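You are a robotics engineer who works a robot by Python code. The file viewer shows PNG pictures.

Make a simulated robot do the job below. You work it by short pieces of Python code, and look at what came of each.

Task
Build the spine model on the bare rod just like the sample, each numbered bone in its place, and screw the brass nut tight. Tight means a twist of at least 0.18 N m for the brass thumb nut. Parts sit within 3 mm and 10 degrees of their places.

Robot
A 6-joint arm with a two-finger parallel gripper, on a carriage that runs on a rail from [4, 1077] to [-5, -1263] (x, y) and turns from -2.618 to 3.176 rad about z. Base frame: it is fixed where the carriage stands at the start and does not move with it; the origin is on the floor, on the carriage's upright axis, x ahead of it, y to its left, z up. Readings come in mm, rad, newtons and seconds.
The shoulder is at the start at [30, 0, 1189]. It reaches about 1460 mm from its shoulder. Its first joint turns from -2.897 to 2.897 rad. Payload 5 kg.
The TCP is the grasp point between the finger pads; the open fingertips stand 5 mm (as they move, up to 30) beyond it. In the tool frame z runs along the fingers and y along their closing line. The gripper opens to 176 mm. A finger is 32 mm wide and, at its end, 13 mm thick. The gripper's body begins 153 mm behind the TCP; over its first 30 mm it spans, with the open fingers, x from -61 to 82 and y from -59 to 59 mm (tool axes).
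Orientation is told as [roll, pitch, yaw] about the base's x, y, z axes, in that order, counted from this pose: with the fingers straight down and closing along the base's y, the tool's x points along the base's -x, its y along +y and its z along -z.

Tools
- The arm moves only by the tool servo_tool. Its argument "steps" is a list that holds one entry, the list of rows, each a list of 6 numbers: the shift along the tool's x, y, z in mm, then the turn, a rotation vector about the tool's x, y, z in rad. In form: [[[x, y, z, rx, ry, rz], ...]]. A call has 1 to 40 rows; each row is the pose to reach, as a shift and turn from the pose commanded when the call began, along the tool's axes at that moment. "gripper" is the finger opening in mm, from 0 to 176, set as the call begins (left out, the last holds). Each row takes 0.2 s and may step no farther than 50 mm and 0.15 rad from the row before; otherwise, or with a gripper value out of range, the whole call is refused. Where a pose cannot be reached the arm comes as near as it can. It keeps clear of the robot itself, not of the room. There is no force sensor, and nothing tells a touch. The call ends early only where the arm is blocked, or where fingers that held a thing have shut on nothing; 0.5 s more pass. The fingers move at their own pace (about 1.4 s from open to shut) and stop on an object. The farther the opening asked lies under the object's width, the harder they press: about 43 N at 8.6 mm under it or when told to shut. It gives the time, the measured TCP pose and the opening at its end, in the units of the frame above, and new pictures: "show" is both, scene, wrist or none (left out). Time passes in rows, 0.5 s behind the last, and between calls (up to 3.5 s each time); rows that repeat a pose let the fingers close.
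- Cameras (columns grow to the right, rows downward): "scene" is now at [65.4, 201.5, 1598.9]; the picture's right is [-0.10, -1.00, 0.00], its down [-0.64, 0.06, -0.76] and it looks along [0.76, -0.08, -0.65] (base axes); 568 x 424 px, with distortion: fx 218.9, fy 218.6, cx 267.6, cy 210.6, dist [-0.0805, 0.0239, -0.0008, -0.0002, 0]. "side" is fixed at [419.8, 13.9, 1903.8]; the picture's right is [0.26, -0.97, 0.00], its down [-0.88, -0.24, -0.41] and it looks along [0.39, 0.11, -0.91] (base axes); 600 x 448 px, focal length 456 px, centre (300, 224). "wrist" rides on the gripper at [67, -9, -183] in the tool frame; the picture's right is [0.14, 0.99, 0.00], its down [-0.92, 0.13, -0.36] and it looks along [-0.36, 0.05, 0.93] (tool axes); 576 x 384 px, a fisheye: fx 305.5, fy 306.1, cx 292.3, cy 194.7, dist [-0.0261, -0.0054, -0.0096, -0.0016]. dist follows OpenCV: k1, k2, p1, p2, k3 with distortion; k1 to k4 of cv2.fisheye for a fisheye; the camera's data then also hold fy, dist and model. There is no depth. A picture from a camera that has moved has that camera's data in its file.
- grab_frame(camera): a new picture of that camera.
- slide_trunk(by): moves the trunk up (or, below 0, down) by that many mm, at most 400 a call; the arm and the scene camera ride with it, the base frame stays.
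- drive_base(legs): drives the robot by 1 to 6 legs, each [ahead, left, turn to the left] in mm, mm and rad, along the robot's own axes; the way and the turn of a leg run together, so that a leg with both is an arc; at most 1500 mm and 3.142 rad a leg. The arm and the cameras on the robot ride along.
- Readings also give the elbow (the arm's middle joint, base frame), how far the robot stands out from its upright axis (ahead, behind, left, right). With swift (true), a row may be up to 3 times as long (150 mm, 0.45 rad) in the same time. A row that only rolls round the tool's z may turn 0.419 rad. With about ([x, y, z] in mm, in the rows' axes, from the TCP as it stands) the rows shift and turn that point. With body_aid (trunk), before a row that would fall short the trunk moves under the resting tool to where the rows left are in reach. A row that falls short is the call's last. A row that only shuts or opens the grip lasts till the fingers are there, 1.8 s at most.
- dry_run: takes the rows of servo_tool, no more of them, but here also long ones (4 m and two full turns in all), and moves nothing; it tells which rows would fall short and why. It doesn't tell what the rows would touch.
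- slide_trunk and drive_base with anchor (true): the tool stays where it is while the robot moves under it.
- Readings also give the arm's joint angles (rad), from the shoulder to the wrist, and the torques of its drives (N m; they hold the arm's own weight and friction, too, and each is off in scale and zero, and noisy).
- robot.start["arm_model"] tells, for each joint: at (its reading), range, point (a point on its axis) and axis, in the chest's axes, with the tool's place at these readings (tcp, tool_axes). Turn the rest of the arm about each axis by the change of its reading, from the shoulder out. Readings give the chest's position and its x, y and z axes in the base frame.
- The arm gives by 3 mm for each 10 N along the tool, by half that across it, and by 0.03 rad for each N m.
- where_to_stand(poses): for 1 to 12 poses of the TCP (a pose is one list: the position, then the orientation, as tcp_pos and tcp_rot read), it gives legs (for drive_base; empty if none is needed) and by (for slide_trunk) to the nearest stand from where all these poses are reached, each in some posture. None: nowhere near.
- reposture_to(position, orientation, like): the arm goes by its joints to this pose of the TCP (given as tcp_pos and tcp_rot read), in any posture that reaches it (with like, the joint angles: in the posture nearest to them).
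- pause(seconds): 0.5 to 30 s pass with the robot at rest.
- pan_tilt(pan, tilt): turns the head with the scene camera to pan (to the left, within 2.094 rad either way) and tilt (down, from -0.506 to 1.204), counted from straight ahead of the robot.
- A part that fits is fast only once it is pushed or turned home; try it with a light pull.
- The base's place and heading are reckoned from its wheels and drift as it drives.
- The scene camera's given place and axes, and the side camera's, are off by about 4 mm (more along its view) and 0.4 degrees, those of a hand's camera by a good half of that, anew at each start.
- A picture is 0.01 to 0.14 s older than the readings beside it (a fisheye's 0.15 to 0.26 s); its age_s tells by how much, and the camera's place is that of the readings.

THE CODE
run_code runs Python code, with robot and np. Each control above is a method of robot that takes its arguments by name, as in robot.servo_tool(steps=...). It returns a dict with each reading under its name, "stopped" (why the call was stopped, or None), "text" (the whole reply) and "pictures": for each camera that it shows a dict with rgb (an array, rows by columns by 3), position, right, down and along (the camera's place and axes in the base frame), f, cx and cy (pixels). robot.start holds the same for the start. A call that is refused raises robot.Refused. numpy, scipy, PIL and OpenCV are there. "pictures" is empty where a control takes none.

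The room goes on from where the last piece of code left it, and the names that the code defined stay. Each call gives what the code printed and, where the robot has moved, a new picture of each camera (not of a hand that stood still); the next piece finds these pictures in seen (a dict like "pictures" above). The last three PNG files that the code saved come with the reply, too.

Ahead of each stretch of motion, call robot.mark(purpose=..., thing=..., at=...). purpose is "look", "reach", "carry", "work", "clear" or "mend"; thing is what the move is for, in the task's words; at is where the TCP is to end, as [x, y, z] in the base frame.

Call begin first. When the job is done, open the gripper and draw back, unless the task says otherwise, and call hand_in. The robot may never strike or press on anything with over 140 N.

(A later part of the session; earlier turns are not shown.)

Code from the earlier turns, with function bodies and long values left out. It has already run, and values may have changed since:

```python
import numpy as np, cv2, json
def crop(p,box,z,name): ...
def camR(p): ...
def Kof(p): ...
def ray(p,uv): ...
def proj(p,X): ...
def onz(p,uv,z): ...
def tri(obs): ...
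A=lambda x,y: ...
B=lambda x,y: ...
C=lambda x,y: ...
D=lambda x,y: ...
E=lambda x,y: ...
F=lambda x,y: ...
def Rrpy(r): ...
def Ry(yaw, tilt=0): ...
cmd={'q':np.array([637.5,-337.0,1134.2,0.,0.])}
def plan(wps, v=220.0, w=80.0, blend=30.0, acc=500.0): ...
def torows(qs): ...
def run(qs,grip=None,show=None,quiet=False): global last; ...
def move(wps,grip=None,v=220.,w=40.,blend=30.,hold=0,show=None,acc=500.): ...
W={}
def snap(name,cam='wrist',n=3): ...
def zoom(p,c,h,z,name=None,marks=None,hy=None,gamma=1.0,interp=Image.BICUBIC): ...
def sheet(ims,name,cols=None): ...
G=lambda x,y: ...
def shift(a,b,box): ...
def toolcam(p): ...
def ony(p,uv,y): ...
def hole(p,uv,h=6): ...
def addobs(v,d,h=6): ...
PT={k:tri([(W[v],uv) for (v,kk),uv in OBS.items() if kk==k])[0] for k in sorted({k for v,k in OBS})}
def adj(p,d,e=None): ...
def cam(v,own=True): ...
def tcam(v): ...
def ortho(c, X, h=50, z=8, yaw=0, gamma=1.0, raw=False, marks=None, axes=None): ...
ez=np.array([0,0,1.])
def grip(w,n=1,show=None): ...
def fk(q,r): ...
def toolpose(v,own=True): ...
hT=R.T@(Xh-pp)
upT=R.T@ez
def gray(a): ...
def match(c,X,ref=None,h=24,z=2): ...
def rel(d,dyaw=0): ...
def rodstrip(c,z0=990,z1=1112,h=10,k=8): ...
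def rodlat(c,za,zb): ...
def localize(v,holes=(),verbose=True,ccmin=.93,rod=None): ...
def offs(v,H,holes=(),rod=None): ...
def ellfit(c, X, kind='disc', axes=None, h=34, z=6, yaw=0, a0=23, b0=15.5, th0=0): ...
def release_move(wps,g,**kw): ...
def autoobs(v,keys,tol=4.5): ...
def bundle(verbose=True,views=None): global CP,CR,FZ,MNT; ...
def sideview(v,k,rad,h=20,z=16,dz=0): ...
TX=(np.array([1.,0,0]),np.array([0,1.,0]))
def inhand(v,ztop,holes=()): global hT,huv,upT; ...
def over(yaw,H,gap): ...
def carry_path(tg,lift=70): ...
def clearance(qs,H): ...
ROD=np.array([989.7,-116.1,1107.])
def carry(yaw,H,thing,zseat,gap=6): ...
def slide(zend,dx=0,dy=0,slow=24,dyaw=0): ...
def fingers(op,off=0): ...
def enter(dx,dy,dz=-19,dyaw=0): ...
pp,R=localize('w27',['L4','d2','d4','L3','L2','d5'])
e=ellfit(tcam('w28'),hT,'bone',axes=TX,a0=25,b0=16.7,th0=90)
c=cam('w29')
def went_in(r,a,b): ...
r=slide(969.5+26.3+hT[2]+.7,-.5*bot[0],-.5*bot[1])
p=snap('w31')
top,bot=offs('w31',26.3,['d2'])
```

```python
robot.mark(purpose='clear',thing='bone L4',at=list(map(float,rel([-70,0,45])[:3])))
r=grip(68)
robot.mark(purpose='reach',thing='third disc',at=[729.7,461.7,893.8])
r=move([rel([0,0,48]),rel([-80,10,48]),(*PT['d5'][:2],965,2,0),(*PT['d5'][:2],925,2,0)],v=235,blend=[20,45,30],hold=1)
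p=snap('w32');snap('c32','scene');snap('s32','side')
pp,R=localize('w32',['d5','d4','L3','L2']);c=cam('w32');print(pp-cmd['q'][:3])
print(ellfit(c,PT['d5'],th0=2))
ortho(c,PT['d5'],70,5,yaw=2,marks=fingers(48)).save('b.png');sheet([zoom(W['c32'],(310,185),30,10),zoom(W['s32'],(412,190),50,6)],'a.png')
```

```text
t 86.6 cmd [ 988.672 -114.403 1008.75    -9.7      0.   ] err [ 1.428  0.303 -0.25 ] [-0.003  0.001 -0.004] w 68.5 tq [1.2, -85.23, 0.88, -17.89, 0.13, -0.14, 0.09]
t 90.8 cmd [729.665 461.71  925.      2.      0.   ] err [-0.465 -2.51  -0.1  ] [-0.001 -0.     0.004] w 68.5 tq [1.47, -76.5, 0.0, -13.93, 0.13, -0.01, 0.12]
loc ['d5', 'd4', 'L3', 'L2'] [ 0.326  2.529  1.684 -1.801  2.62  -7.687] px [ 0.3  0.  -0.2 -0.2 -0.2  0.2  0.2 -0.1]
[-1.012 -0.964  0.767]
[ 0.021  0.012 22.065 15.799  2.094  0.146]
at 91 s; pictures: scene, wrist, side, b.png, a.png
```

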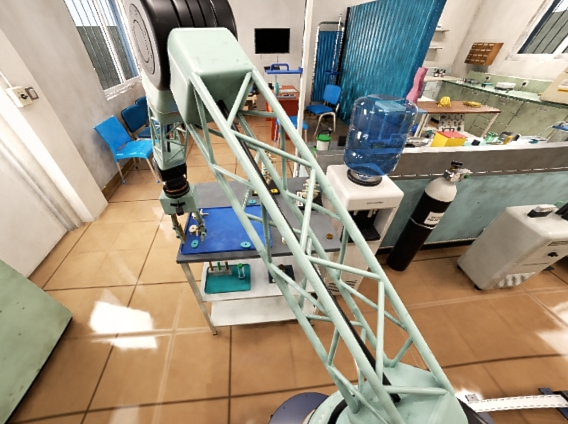

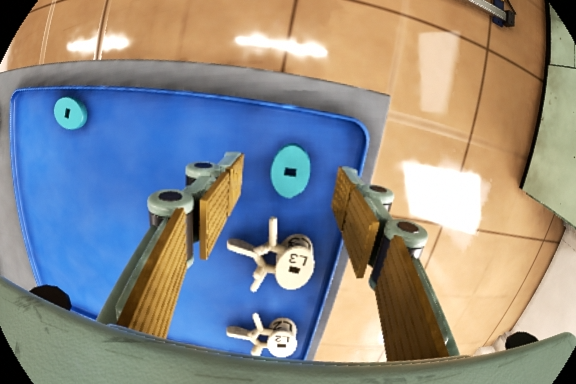

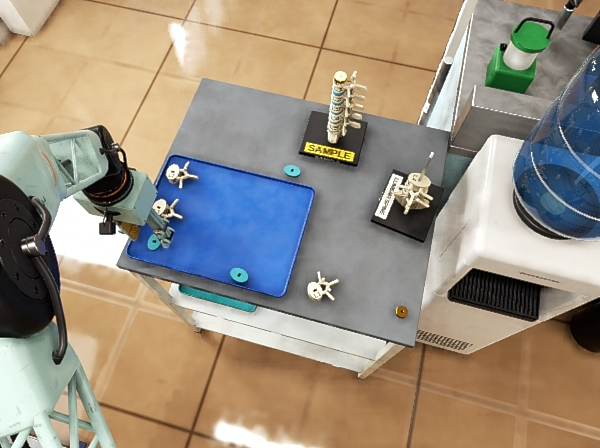

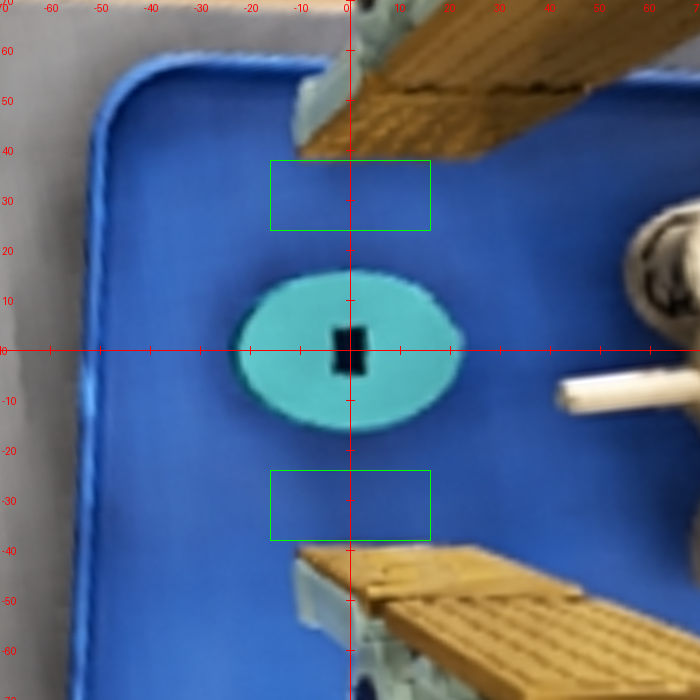

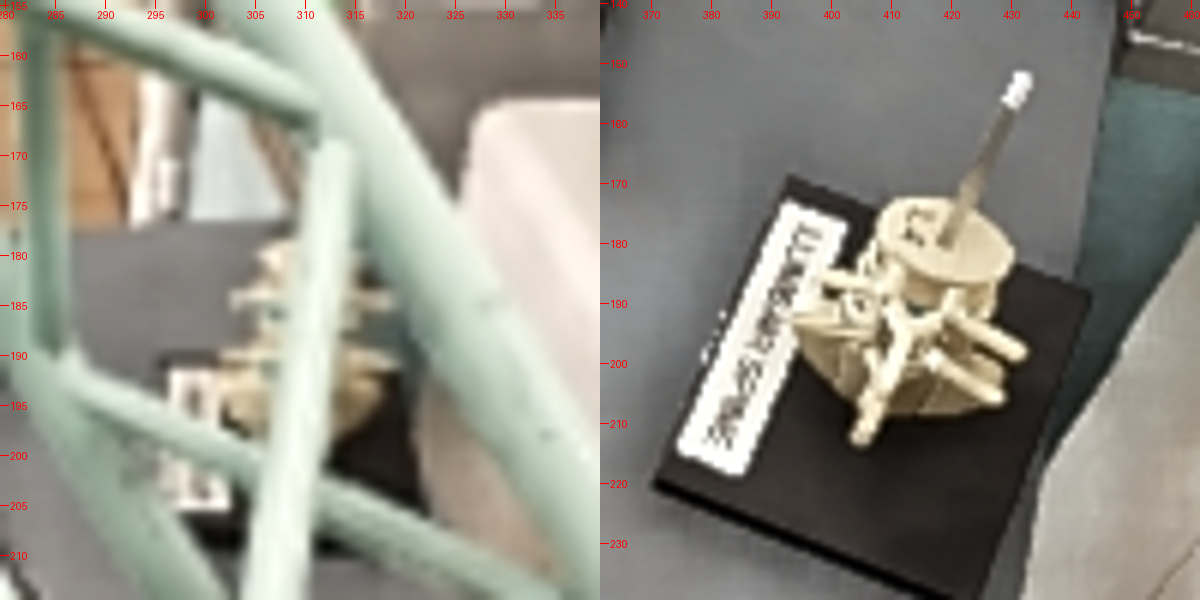

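```python
r=move([(730.4,462.7,893.8,2.2,0)],grip=46,v=42)
r=grip(15)
p=snap('w33');inhand('w33',871.0,['d4','L3','L2'])
e=ellfit(tcam('w33'),hT,axes=TX,a0=22,th0=0);print(e)
assert 29<r['width']<33 and abs(e[4])<3
r=carry(80,9,'third disc',995.8,gap=5)
p=snap('w34');top,bot=offs('w34',9,['d2','L1','nut','d4'])
c=cam('w34');sheet([zoom(W['w33'],(290,170),30,10,hy=50),zoom(p,(290,170),30,10,hy=50,marks=[proj(c,ROD),proj(c,[*ROD[:2],995.8])])],'b.png')
```

```text
t 92.1 cmd [730.4 462.7 893.8   2.2   0. ] err [-1.2 -1.2 -0.5] [-0.001 -0.     0.001] w 45.9 tq [0.54, -76.55, 1.05, -13.74, -0.02, -0.15, 0.21]
t 92.9 cmd [730.4 462.7 893.8   2.2   0. ] err [-1.3 -1.3 -0.9] [0.001 0.    0.001] w 31.3 tq [1.01, -75.36, 0.39, -12.99, -0.07, -0.22, 0.15]
loc ['d4', 'L3'] [-0.971  0.564 -0.221 -0.594  0.967  1.529] px [-0.  -0.   0.1 -0.1]
hole px [287.566 183.982] hT [-0.473 -0.531 21.813] up [ 0.    -0.001 -1.   ]
[-0.113  0.365 22.4   15.225 -0.079  0.173]
[[123.0, 19.0], [88.0, 26.0], [54.0, 29.0], [24.0, 30.0], [3.0, 27.0], [1.0, 11.0], [1.0, 5.0]]
t 98.1 cmd [ 989.095 -116.474 1142.813   80.       0.   ] err [ 2.405 -1.026 -0.313] [ 0.001 -0.     0.002] w 31.3 tq [1.65, -81.3, 0.29, -19.24, 0.13, -0.08, 0.05]
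loc [('samB', 0.95), 'd2', 'L1', 'nut', 'd4'] [-0.365 -0.279 -0.506 -2.835  0.079  0.856] px [-0.  -0.1  0.1 -0.   0.1 -0.  -0.2  0.1  0.   0. ]
top [ 2.842  0.03  13.507] bot [2.857 0.029 4.507] tcp-cmd [ 2.771 -0.456 -0.494]
at 98 s; pictures: scene, wrist, side, b.png
```

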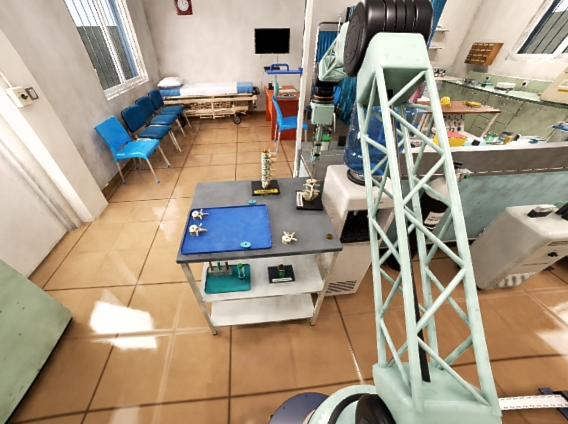

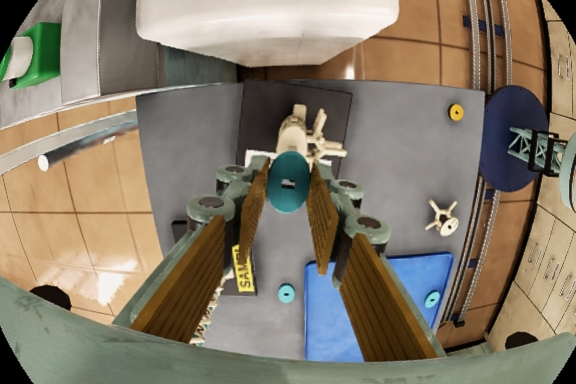

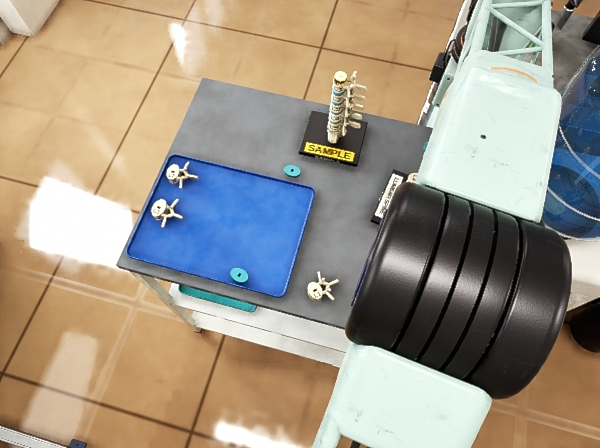

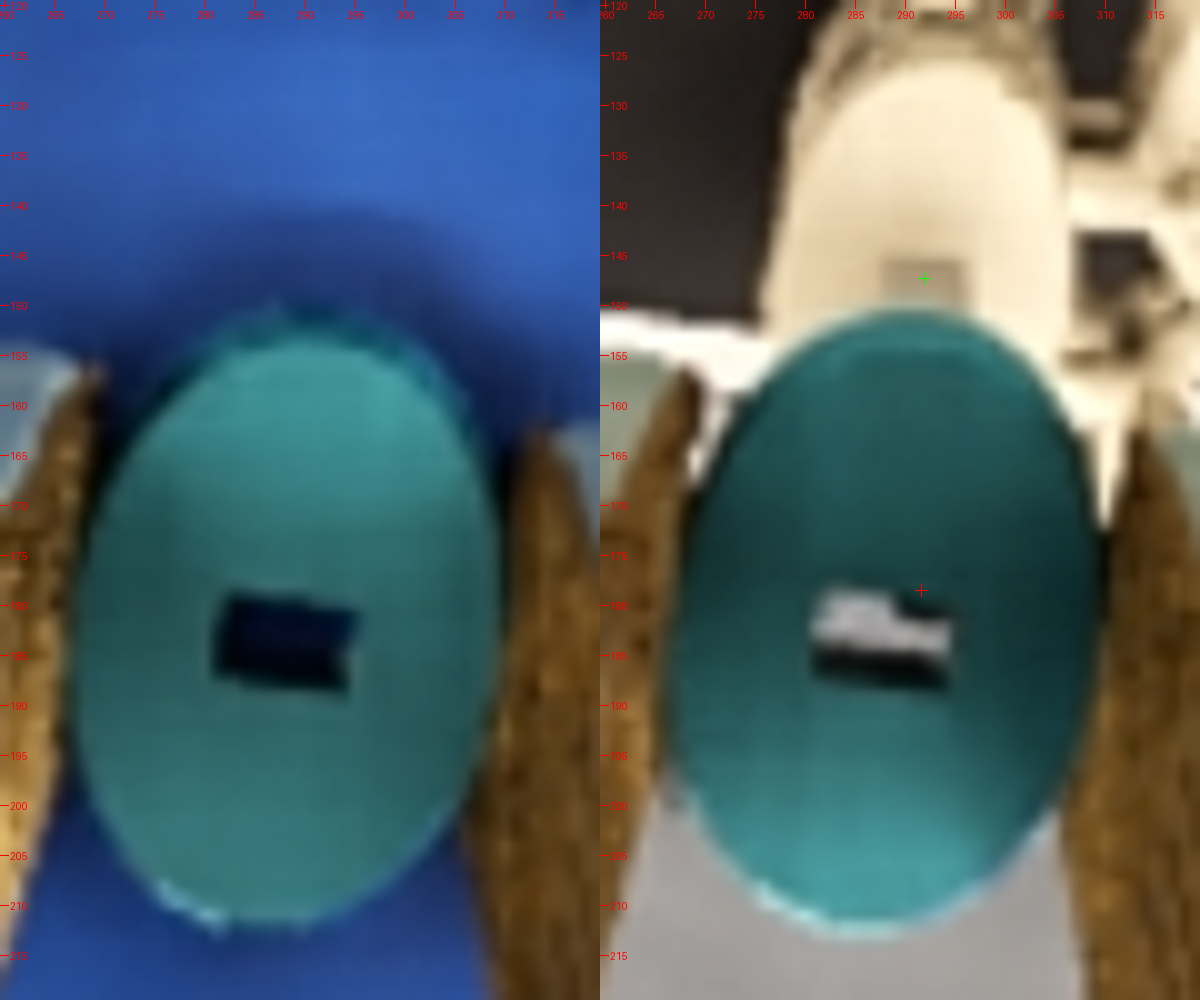

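```python
r=enter(-2.,0,-16)
p=snap('w35');top,bot=offs('w35',9,['d2','L1','nut','d4'])
c=cam('w35');im=zoom(p,(290,170),30,8,hy=50,marks=[proj(c,ROD)]);im.save('b.png')
def disc_in(r,a,b):
    sh=shift(W[a],W[b],(272,202,300,222));print('in-hand shift',sh)
    return abs(r['tcp_pos'][2]-cmd['q'][2])<2.2 and np.abs(sh[0]).max()<.5 and r['joint torques'][1]<-74
assert disc_in(r,'w34','w35')
r=slide(995.8+37.5,-.6*bot[0],-.6*bot[1])
p=snap('w36');top,bot=offs('w36',9,['d2','L1','nut','d4'])
sheet([im,zoom(p,(290,190),50,5,hy=80)],'b.png')
```

```text
t 99.5 cmd [ 987.125 -116.126 1126.813   80.       0.   ] err [-0.325  0.226 -0.613] [ 0.001 -0.     0.002] w 31.3 tq [0.13, -80.61, -0.17, -19.08, 0.01, -0.11, 0.07]
loc [('samB', 0.96), 'd2', 'L1', 'nut', 'd4'] [-0.101 -0.58  -0.657  0.494  0.459  1.736] px [-0.1 -0.1  0.1 -0.1  0.1  0.1 -0.2  0.   0.1  0. ]
top [-1.711  0.376 -2.162] bot [ -1.705   0.383 -11.162] tcp-cmd [ 0.333  0.303 -0.162]
in-hand shift (array([-0.109, -0.027], dtype=float32), 0.9945502818683036)
t 101.8 cmd [ 988.093 -116.531 1033.3     80.       0.   ] err [ 0.807  0.131 -0.5  ] [ 0.003 -0.001  0.002] w 31.3 tq [3.08, -82.68, 0.64, -18.46, -0.5, -0.25, 0.18]
loc [('samB', 0.96), 'd2', 'L1', 'nut', 'd4'] [ 0.181 -0.72   0.025  0.002 -0.35   1.22 ] px [-0.4 -0.   0.   0.2  0.2 -0.1  0.1  0.1  0.1 -0.2]
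top [ -0.441   0.104 -94.728] bot [  -0.444    0.144 -103.728] tcp-cmd [0.577 0.139 0.783]
at 102 s; pictures: scene, wrist, side, b.png
```

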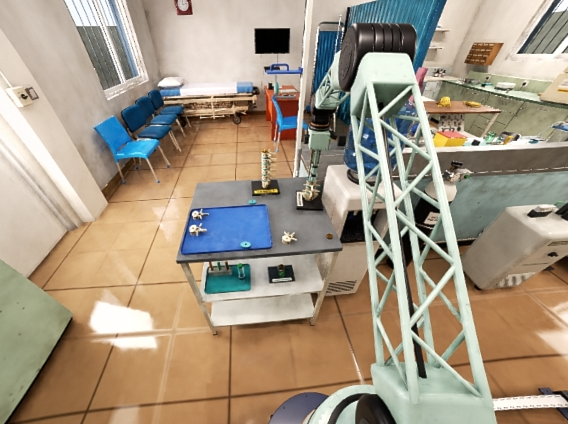

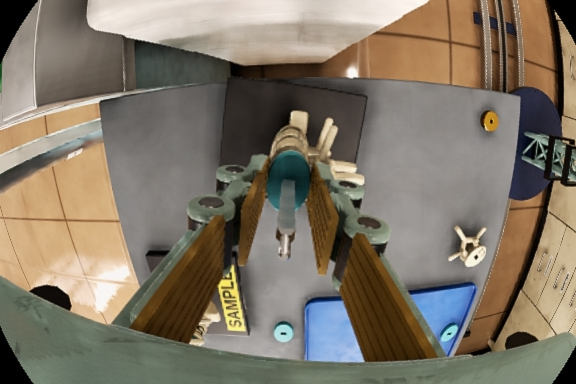

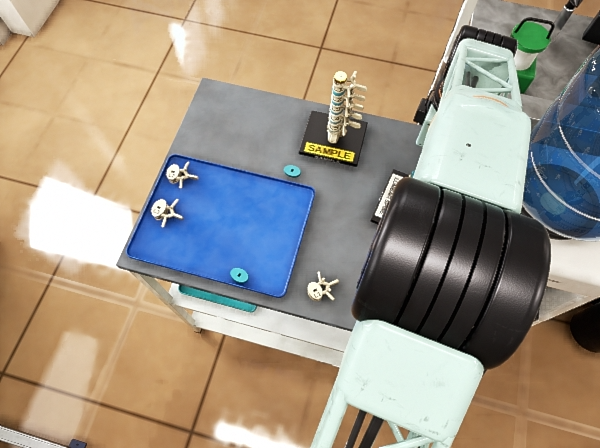

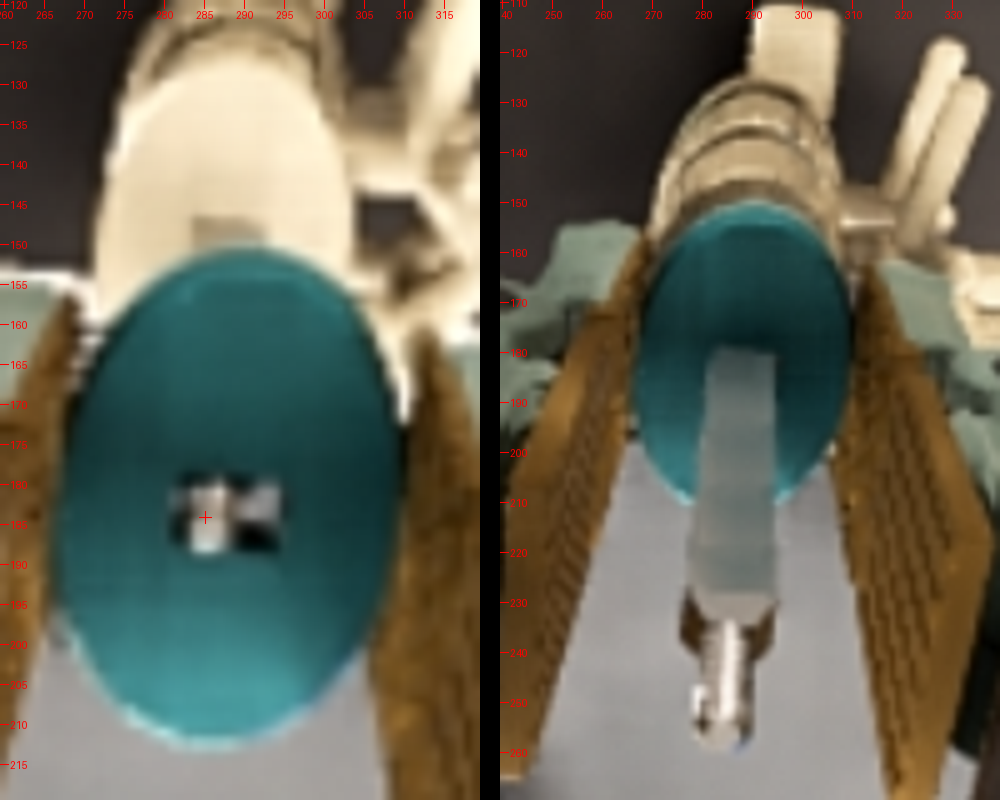

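```python
robot.mark(purpose='clear',thing='third disc',at=list(map(float,rel([0,60,35])[:3])))
r=grip(70)
robot.mark(purpose='reach',thing='bone L3',at=[812.,479.,899.])
r=move([rel([0,55,35]),(*PT['L3'][:2],985,83.5,0),(*PT['L3'][:2],937,83.5,0)],v=235,blend=[30,45],hold=1)
p=snap('w37');snap('c37','scene');snap('s37','side')
pp,R=localize('w37',['d2','d4','L3','L2']);c=cam('w37');print(pp-cmd['q'][:3])
print(ellfit(c,PT['L3'],'bone',a0=24,b0=16,th0=-6))
ortho(c,PT['L3'],70,6,yaw=-6.5).save('b.png');sheet([zoom(W['c37'],(310,185),30,10),zoom(W['s37'],(412,190),50,6)],'a.png')
```

```text
t 102.5 cmd [ 988.093 -116.531 1033.3     80.       0.   ] err [1.807 0.431 0.9  ] [0.    0.    0.002] w 70.0 tq [0.86, -82.49, 0.15, -18.74, 0.01, 0.03, 0.2]
t 106.5 cmd [811.873 478.965 937.     83.5     0.   ] err [0.327 0.235 0.9  ] [ 0.     0.003 -0.002] w 70.0 tq [1.56, -81.38, 0.33, -16.87, 0.04, -0.01, 0.05]
loc ['L3', 'L2'] [-0.726  0.052 -0.514 -0.328  4.712  1.924] px [-0.1 -0.1  0.3  0. ]
[-0.354 -0.032 -0.942]
[ 0.159  0.022 23.92  16.231 -7.372  0.148]
at 106 s; pictures: scene, wrist, side, b.png, a.png
```

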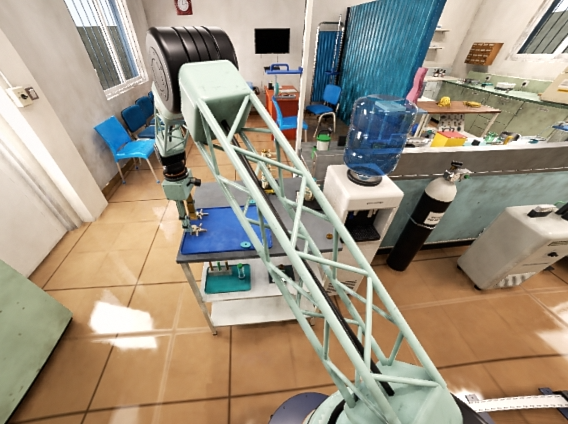

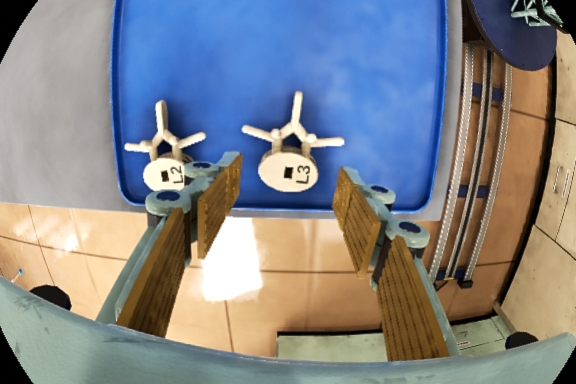

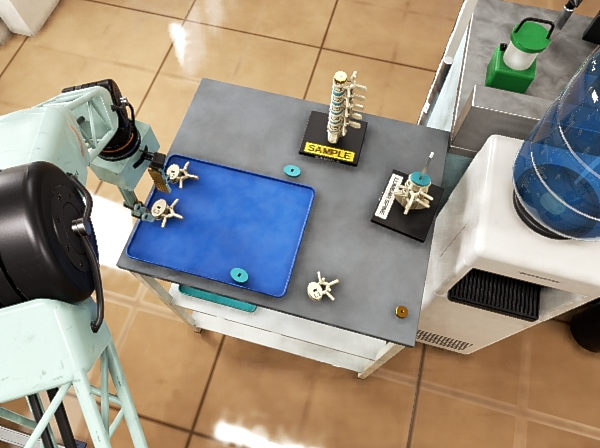

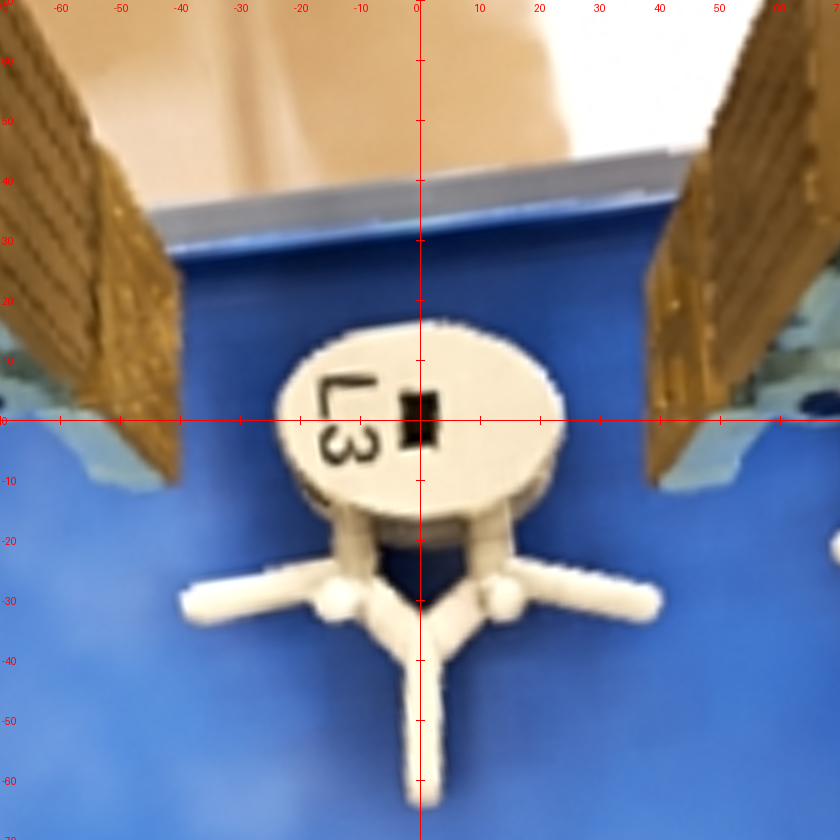

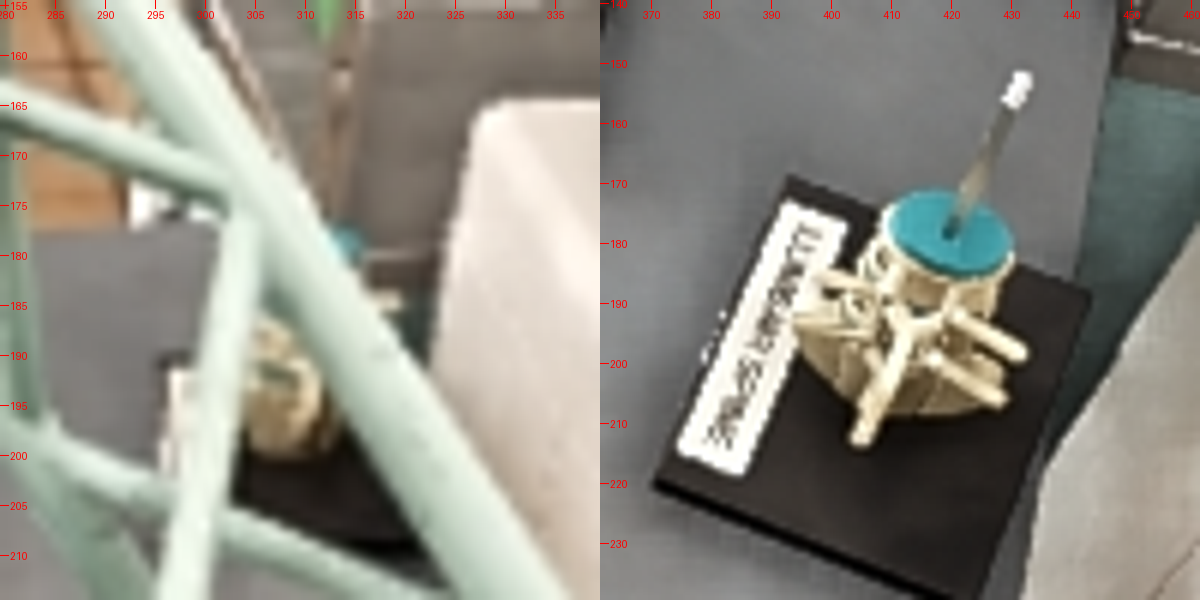

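```python
r=move([(812.1,479.1,900,83.7,0)],v=50)
r=grip(32)
p=snap('w38');inhand('w38',887.5,['d2','d4'])
e=ellfit(tcam('w38'),hT,'bone',axes=TX,a0=24,b0=16.2,th0=90);print(e)
assert 45<r['width']<52 and abs(e[4]-90)<3
r=carry(-10,25.6,'bone L3',1004.8)
p=snap('w39');top,bot=offs('w39',25.6,['d2'])
print(hole(p,huv,13),shift(W['w38'],p,(268,172,312,200)))
c=cam('w39');zoom(p,(292,150),60,7,'b.png',hy=70,marks=[proj(c,[ROD,[*ROD[:2],1004.8]])])
```

```text
t 107.9 cmd [812.1 479.1 900.   83.7   0. ] err [-1.   1.1  0. ] [ 0.002  0.003 -0.006] w 70.0 tq [1.08, -82.01, 0.76, -16.27, 0.13, -0.06, 0.09]
t 108.6 cmd [812.1 479.1 900.   83.7   0. ] err [-0.9  1.1  0. ] [0.004 0.002 0.003] w 47.9 tq [0.85, -82.39, 1.17, -15.77, 0.18, 0.0, 0.04]
loc [] [-0.474  0.298 -0.043 -0.     0.     0.   ] px []
hole px [287.945 187.151] hT [ 0.5   -0.269 12.541] up [-0.001  0.003 -1.   ]
[ 0.196  0.106 22.991 16.679 87.767  0.202]
[[110.0, 23.0], [79.0, 29.0], [49.0, 30.0], [22.0, 31.0], [3.0, 28.0], [1.0, 12.0], [1.0, 6.0]]
t 114.0 cmd [ 990.239 -115.922 1151.141  -10.       0.   ] err [-1.339  0.022  0.759] [0.001 0.003 0.002] w 47.9 tq [0.59, -81.32, 0.52, -19.54, 0.25, -0.01, 0.04]
loc [('labB', 0.99), ('samA', 0.97), ('samB', 0.97), 'd2'] [-1.628  1.257  0.57  -1.84  -3.297  0.204] px [ 0.   0.2 -0.  -0.1 -0.  -0.   0.   0. ]
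top [ 0.693 -0.944 31.255] bot [ 0.682 -0.981  5.655] tcp-cmd [ 0.526 -1.032 -0.346]
[287.946 187.463] (array([-0.065,  0.177], dtype=float32), 0.9764228335931917)
b.png origin 232 80 z 7
at 114 s; pictures: scene, wrist, side, b.png
```

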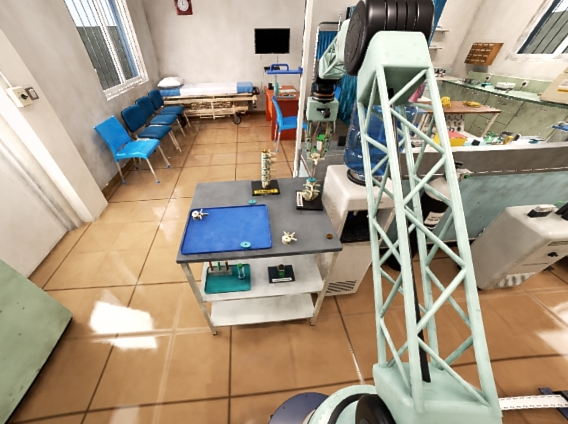

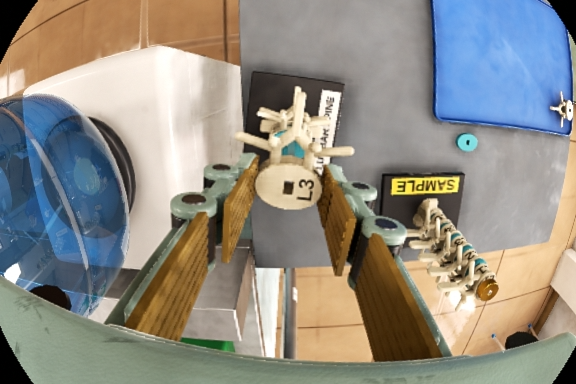

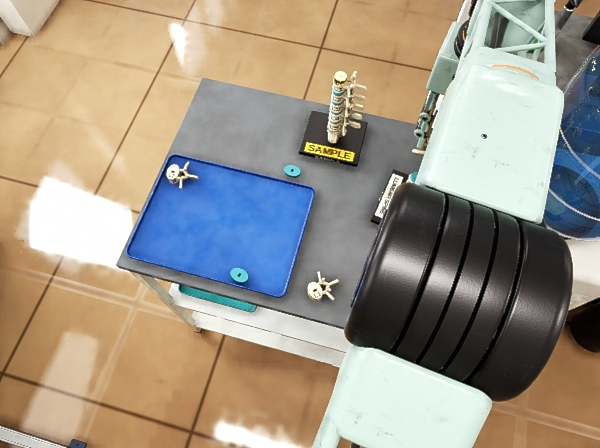

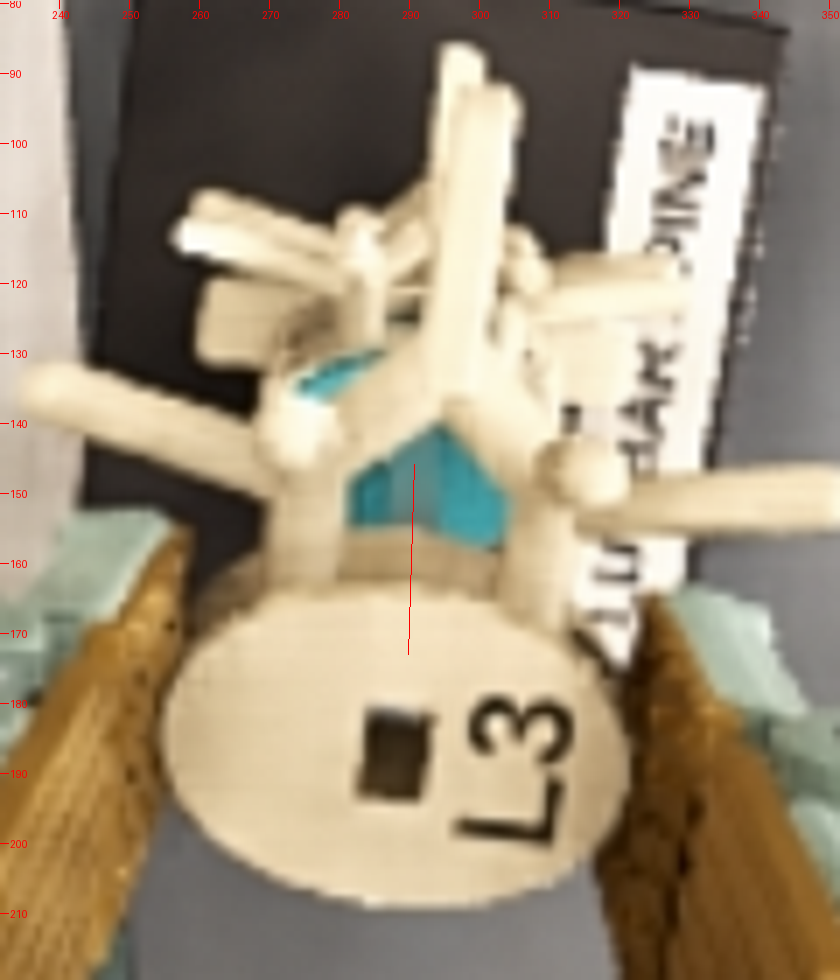

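```python
r=enter(-.2,.7,-18,0)
p=snap('w40');top,bot=offs('w40',25.6,['d2'])
assert went_in(r,'w39','w40')
r=slide(1004.8+25.6+hT[2]+.7,-.5*bot[0],-.5*bot[1])
p=snap('w41');top,bot=offs('w41',25.6,['d2'])
zoom(p,(292,180),70,5,'b.png',hy=100)
snap('c41','scene');zoom(W['c41'],(310,180),30,12,'a.png')
```

```text
t 115.5 cmd [ 990.163 -115.198 1133.141  -10.       0.   ] err [-0.963 -0.902  1.359] [0.001 0.003 0.002] w 47.9 tq [0.67, -82.4, 0.58, -19.73, 0.05, -0.06, 0.18]
loc [('labB', 0.99), ('samA', 0.97), ('samB', 0.97), 'd2'] [ 0.163  0.482  0.097 -2.831 -1.922 -0.072] px [ 0.1  0.3 -0.1 -0.2 -0.1 -0.  -0.   0. ]
top [-0.777 -0.209 14.074] bot [ -0.827  -0.259 -11.525] tcp-cmd [-0.698 -0.775  0.473]
in-hand shift (array([ 0.058, -0.124], dtype=float32), 0.9934626251261155)
t 117.8 cmd [ 990.593 -115.143 1043.641  -10.       0.   ] err [-0.693  0.143 -0.041] [ 0.002 -0.003  0.002] w 47.9 tq [2.45, -84.08, 1.19, -19.61, -0.07, -0.24, 0.1]
loc [('labB', 0.99), ('samA', 0.98), ('samB', 0.98), 'd2'] [ 0.149 -0.071  0.092  0.225 -3.921 -0.459] px [-0.1  0.1 -0.   0.  -0.1  0.1  0.2 -0.1]
top [  0.093  -0.271 -75.803] bot [   0.23    -0.207 -101.403] tcp-cmd [-0.382 -1.081  0.1  ]
b.png origin 222 80 z 5
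a.png origin 280 150 z 12
at 118 s; pictures: scene, wrist, side, b.png, a.png
```

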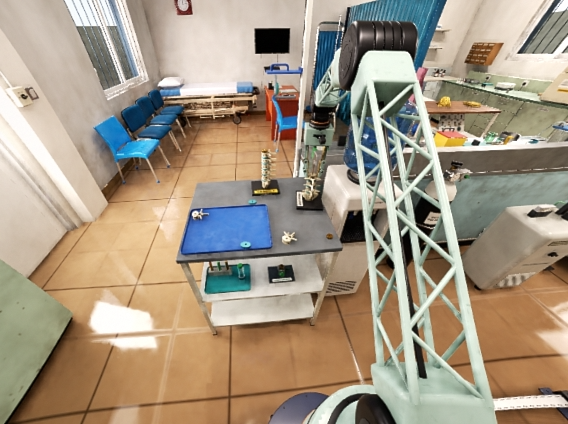

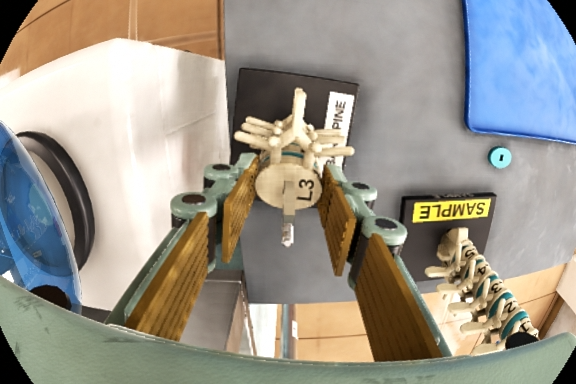

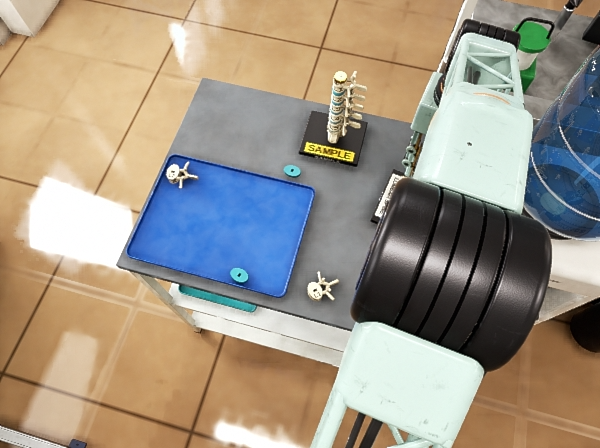

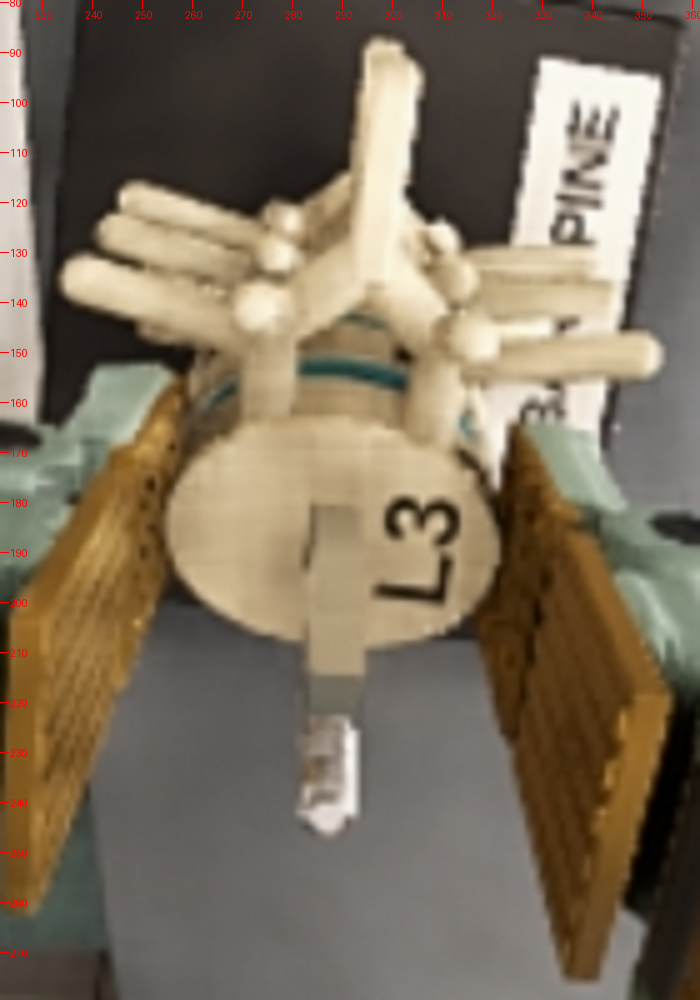

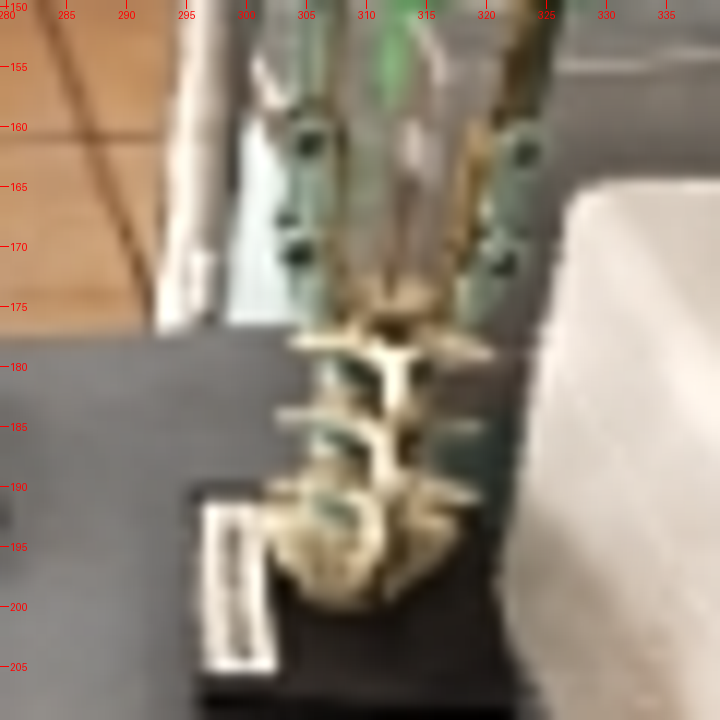

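```python
robot.mark(purpose='clear',thing='bone L3',at=list(map(float,rel([-70,0,45])[:3])))
r=grip(66)
g4=PT['d4'][:2]+7*np.array([np.cos(np.radians(-13)),np.sin(np.radians(-13))])
robot.mark(purpose='reach',thing='fourth disc',at=[float(g4[0]),float(g4[1]),894.5])
r=move([rel([0,0,48]),rel([-85,10,48]),(*g4,975,-13,0),(*g4,925,-13,0)],v=230,blend=[20,45,35],hold=1)
p=snap('w42');snap('c42','scene');snap('s42','side')
pp,R=localize('w42',['d4','L1','L2']);c=cam('w42');print(pp-cmd['q'][:3])
print(ellfit(c,PT['d4'],th0=77),ellfit(cam('w22'),PT['d4'],th0=77))
ortho(c,PT['d4'],55,7,yaw=-13,marks=fingers(55,7)).save('b.png');sheet([zoom(W['c42'],(310,185),30,10),zoom(W['s42'],(412,190),50,6)],'a.png')
```

```text
t 118.3 cmd [ 990.593 -115.143 1043.641  -10.       0.   ] err [-0.593 -0.057  0.059] [ 0.002 -0.003  0.002] w 66.2 tq [0.9, -82.89, 0.4, -18.94, 0.06, 0.0, 0.09]
t 122.0 cmd [709.5   234.536 925.    -13.      0.   ] err [ 0.7   -1.336  0.1  ] [ 0.001 -0.001  0.005] w 66.2 tq [1.5, -66.13, 0.72, -10.72, 0.15, 0.06, 0.07]
loc ['d4', 'L1', 'L2'] [ 0.798  1.211 -0.101 -3.638  3.81   2.03 ] px [ 0.1  0.1 -0.1 -0.1  0.  -0.2]
[-0.5   -1.054  0.267]
[-0.065  0.357 22.682 15.34  77.195  0.145] [-0.056  0.233 22.267 15.476 77.073  0.149]
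at 122 s; pictures: scene, wrist, side, b.png, a.png
```

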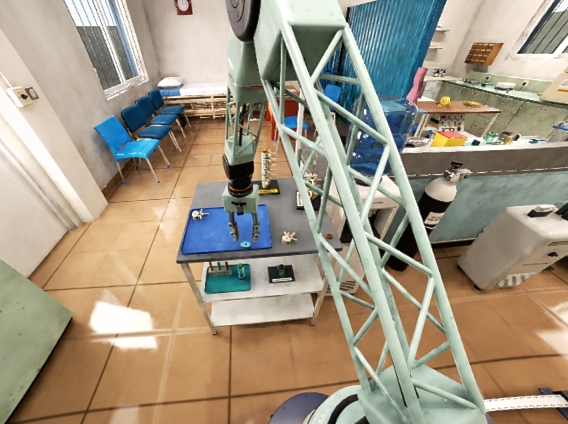

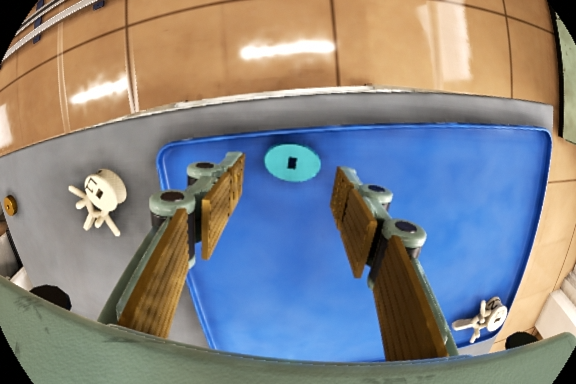

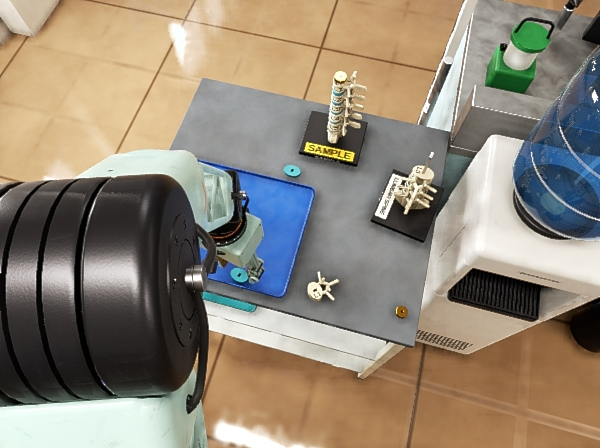

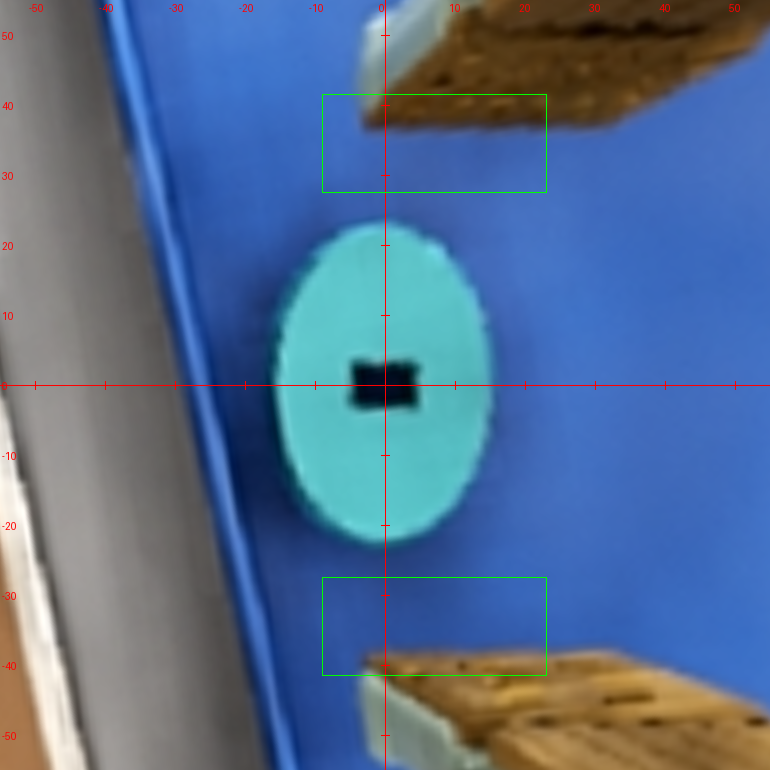

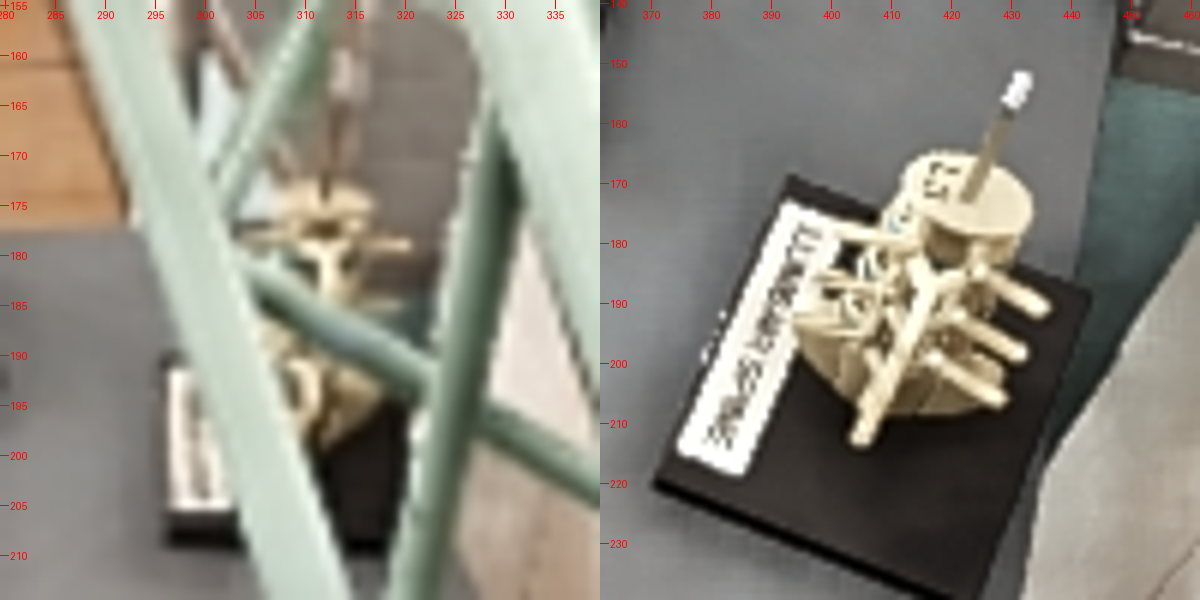

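```python
r=move([(710.0,235.3,894.3,-13,0)],grip=55,v=42)
r=grip(30)
def inhand(v,ztop,holes=(),x0=0):
    global hT,upT,huv
    pp,R=localize(v,holes);c=cam(v)
    X=pp+R@np.array([x0,0,pp[2]-ztop]);uv=proj(c,X)[0]
    huv=hole(W[v],uv,13);huv=hole(W[v],huv,13);hT=R.T@(onz(c,huv,ztop)-pp);upT=np.array([0,0,-1.]);print('hole px',huv,'hT',hT,'up',R.T@ez)
p=snap('w43');inhand('w43',871.1,['L1','L2'],7)
e=ellfit(tcam('w43'),hT,axes=TX,a0=22,th0=90);print(e)
assert 41<r['width']<47 and abs(e[4]-90)<4
def carry(yaw,H,thing,zseat,gap=6):
    tg=over(yaw,H,gap);wp=carry_path(tg);kw=dict(v=230,w=42,blend=[35,70,20],acc=300)
    cl=clearance(plan(wp,**kw),H);print(cl)
    assert all(z>8 for d,z in cl[:-2] if d<95)
    robot.mark(purpose='carry',thing=thing,at=[float(tg[0]),float(tg[1]),float(zseat+H+hT[2])])
    return move(wp,hold=2,**kw)
r=carry(-10,9,'fourth disc',1030.4,gap=5)
p=snap('w44');top,bot=offs('w44',9,['d2'])
print(ellfit(tcam('w44'),hT,axes=TX,a0=22,th0=90))
c=cam('w44');sheet([zoom(W['w43'],(290,165),40,8,hy=45),zoom(p,(290,165),40,8,hy=45,marks=[proj(c,ROD),proj(c,[*ROD[:2],1030.4])])],'b.png')
```

```text
t 123.3 cmd [710.  235.3 894.3 -13.    0. ] err [-0.7  0.6 -0.8] [-0.001 -0.005 -0.002] w 55.4 tq [2.01, -66.42, 0.84, -10.55, 0.09, -0.23, 0.15]
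t 124.1 cmd [710.  235.3 894.3 -13.    0. ] err [-0.7  0.6 -0.6] [0.    0.    0.002] w 45.8 tq [0.55, -66.19, 0.25, -9.53, 0.02, -0.17, 0.17]
loc ['L1'] [-0.356  1.284 -0.379  0.988 -0.058  0.892] px [0. 0.]
hole px [289.153 174.105] hT [ 6.66  -0.381 22.705] up [-0.     0.001 -1.   ]
[ 0.213  0.073 22.037 15.569 89.923  0.129]
[[111.0, 17.0], [68.0, 28.0], [28.0, 30.0], [5.0, 27.0], [7.0, 11.0], [7.0, 5.0]]
t 128.1 cmd [ 996.325 -116.882 1143.705  -10.       0.   ] err [-0.925 -1.118  0.895] [-0.001  0.003 -0.006] w 45.8 tq [1.12, -82.71, 0.17, -20.02, 0.16, 0.03, 0.12]
loc [('labB', 0.99), ('samA', 0.96), ('samB', 0.97), 'd2'] [-0.464  0.108 -0.127 -1.207 -0.627  1.64 ] px [ 0.   0.2 -0.  -0.1 -0.   0.   0.  -0. ]
top [-0.148 -1.286 14.735] bot [-0.172 -1.323  5.735] tcp-cmd [-0.297 -1.186  0.716]
[ 0.611  0.162 21.874 15.653 87.56   0.18 ]
at 128 s; pictures: scene, wrist, side, b.png
```

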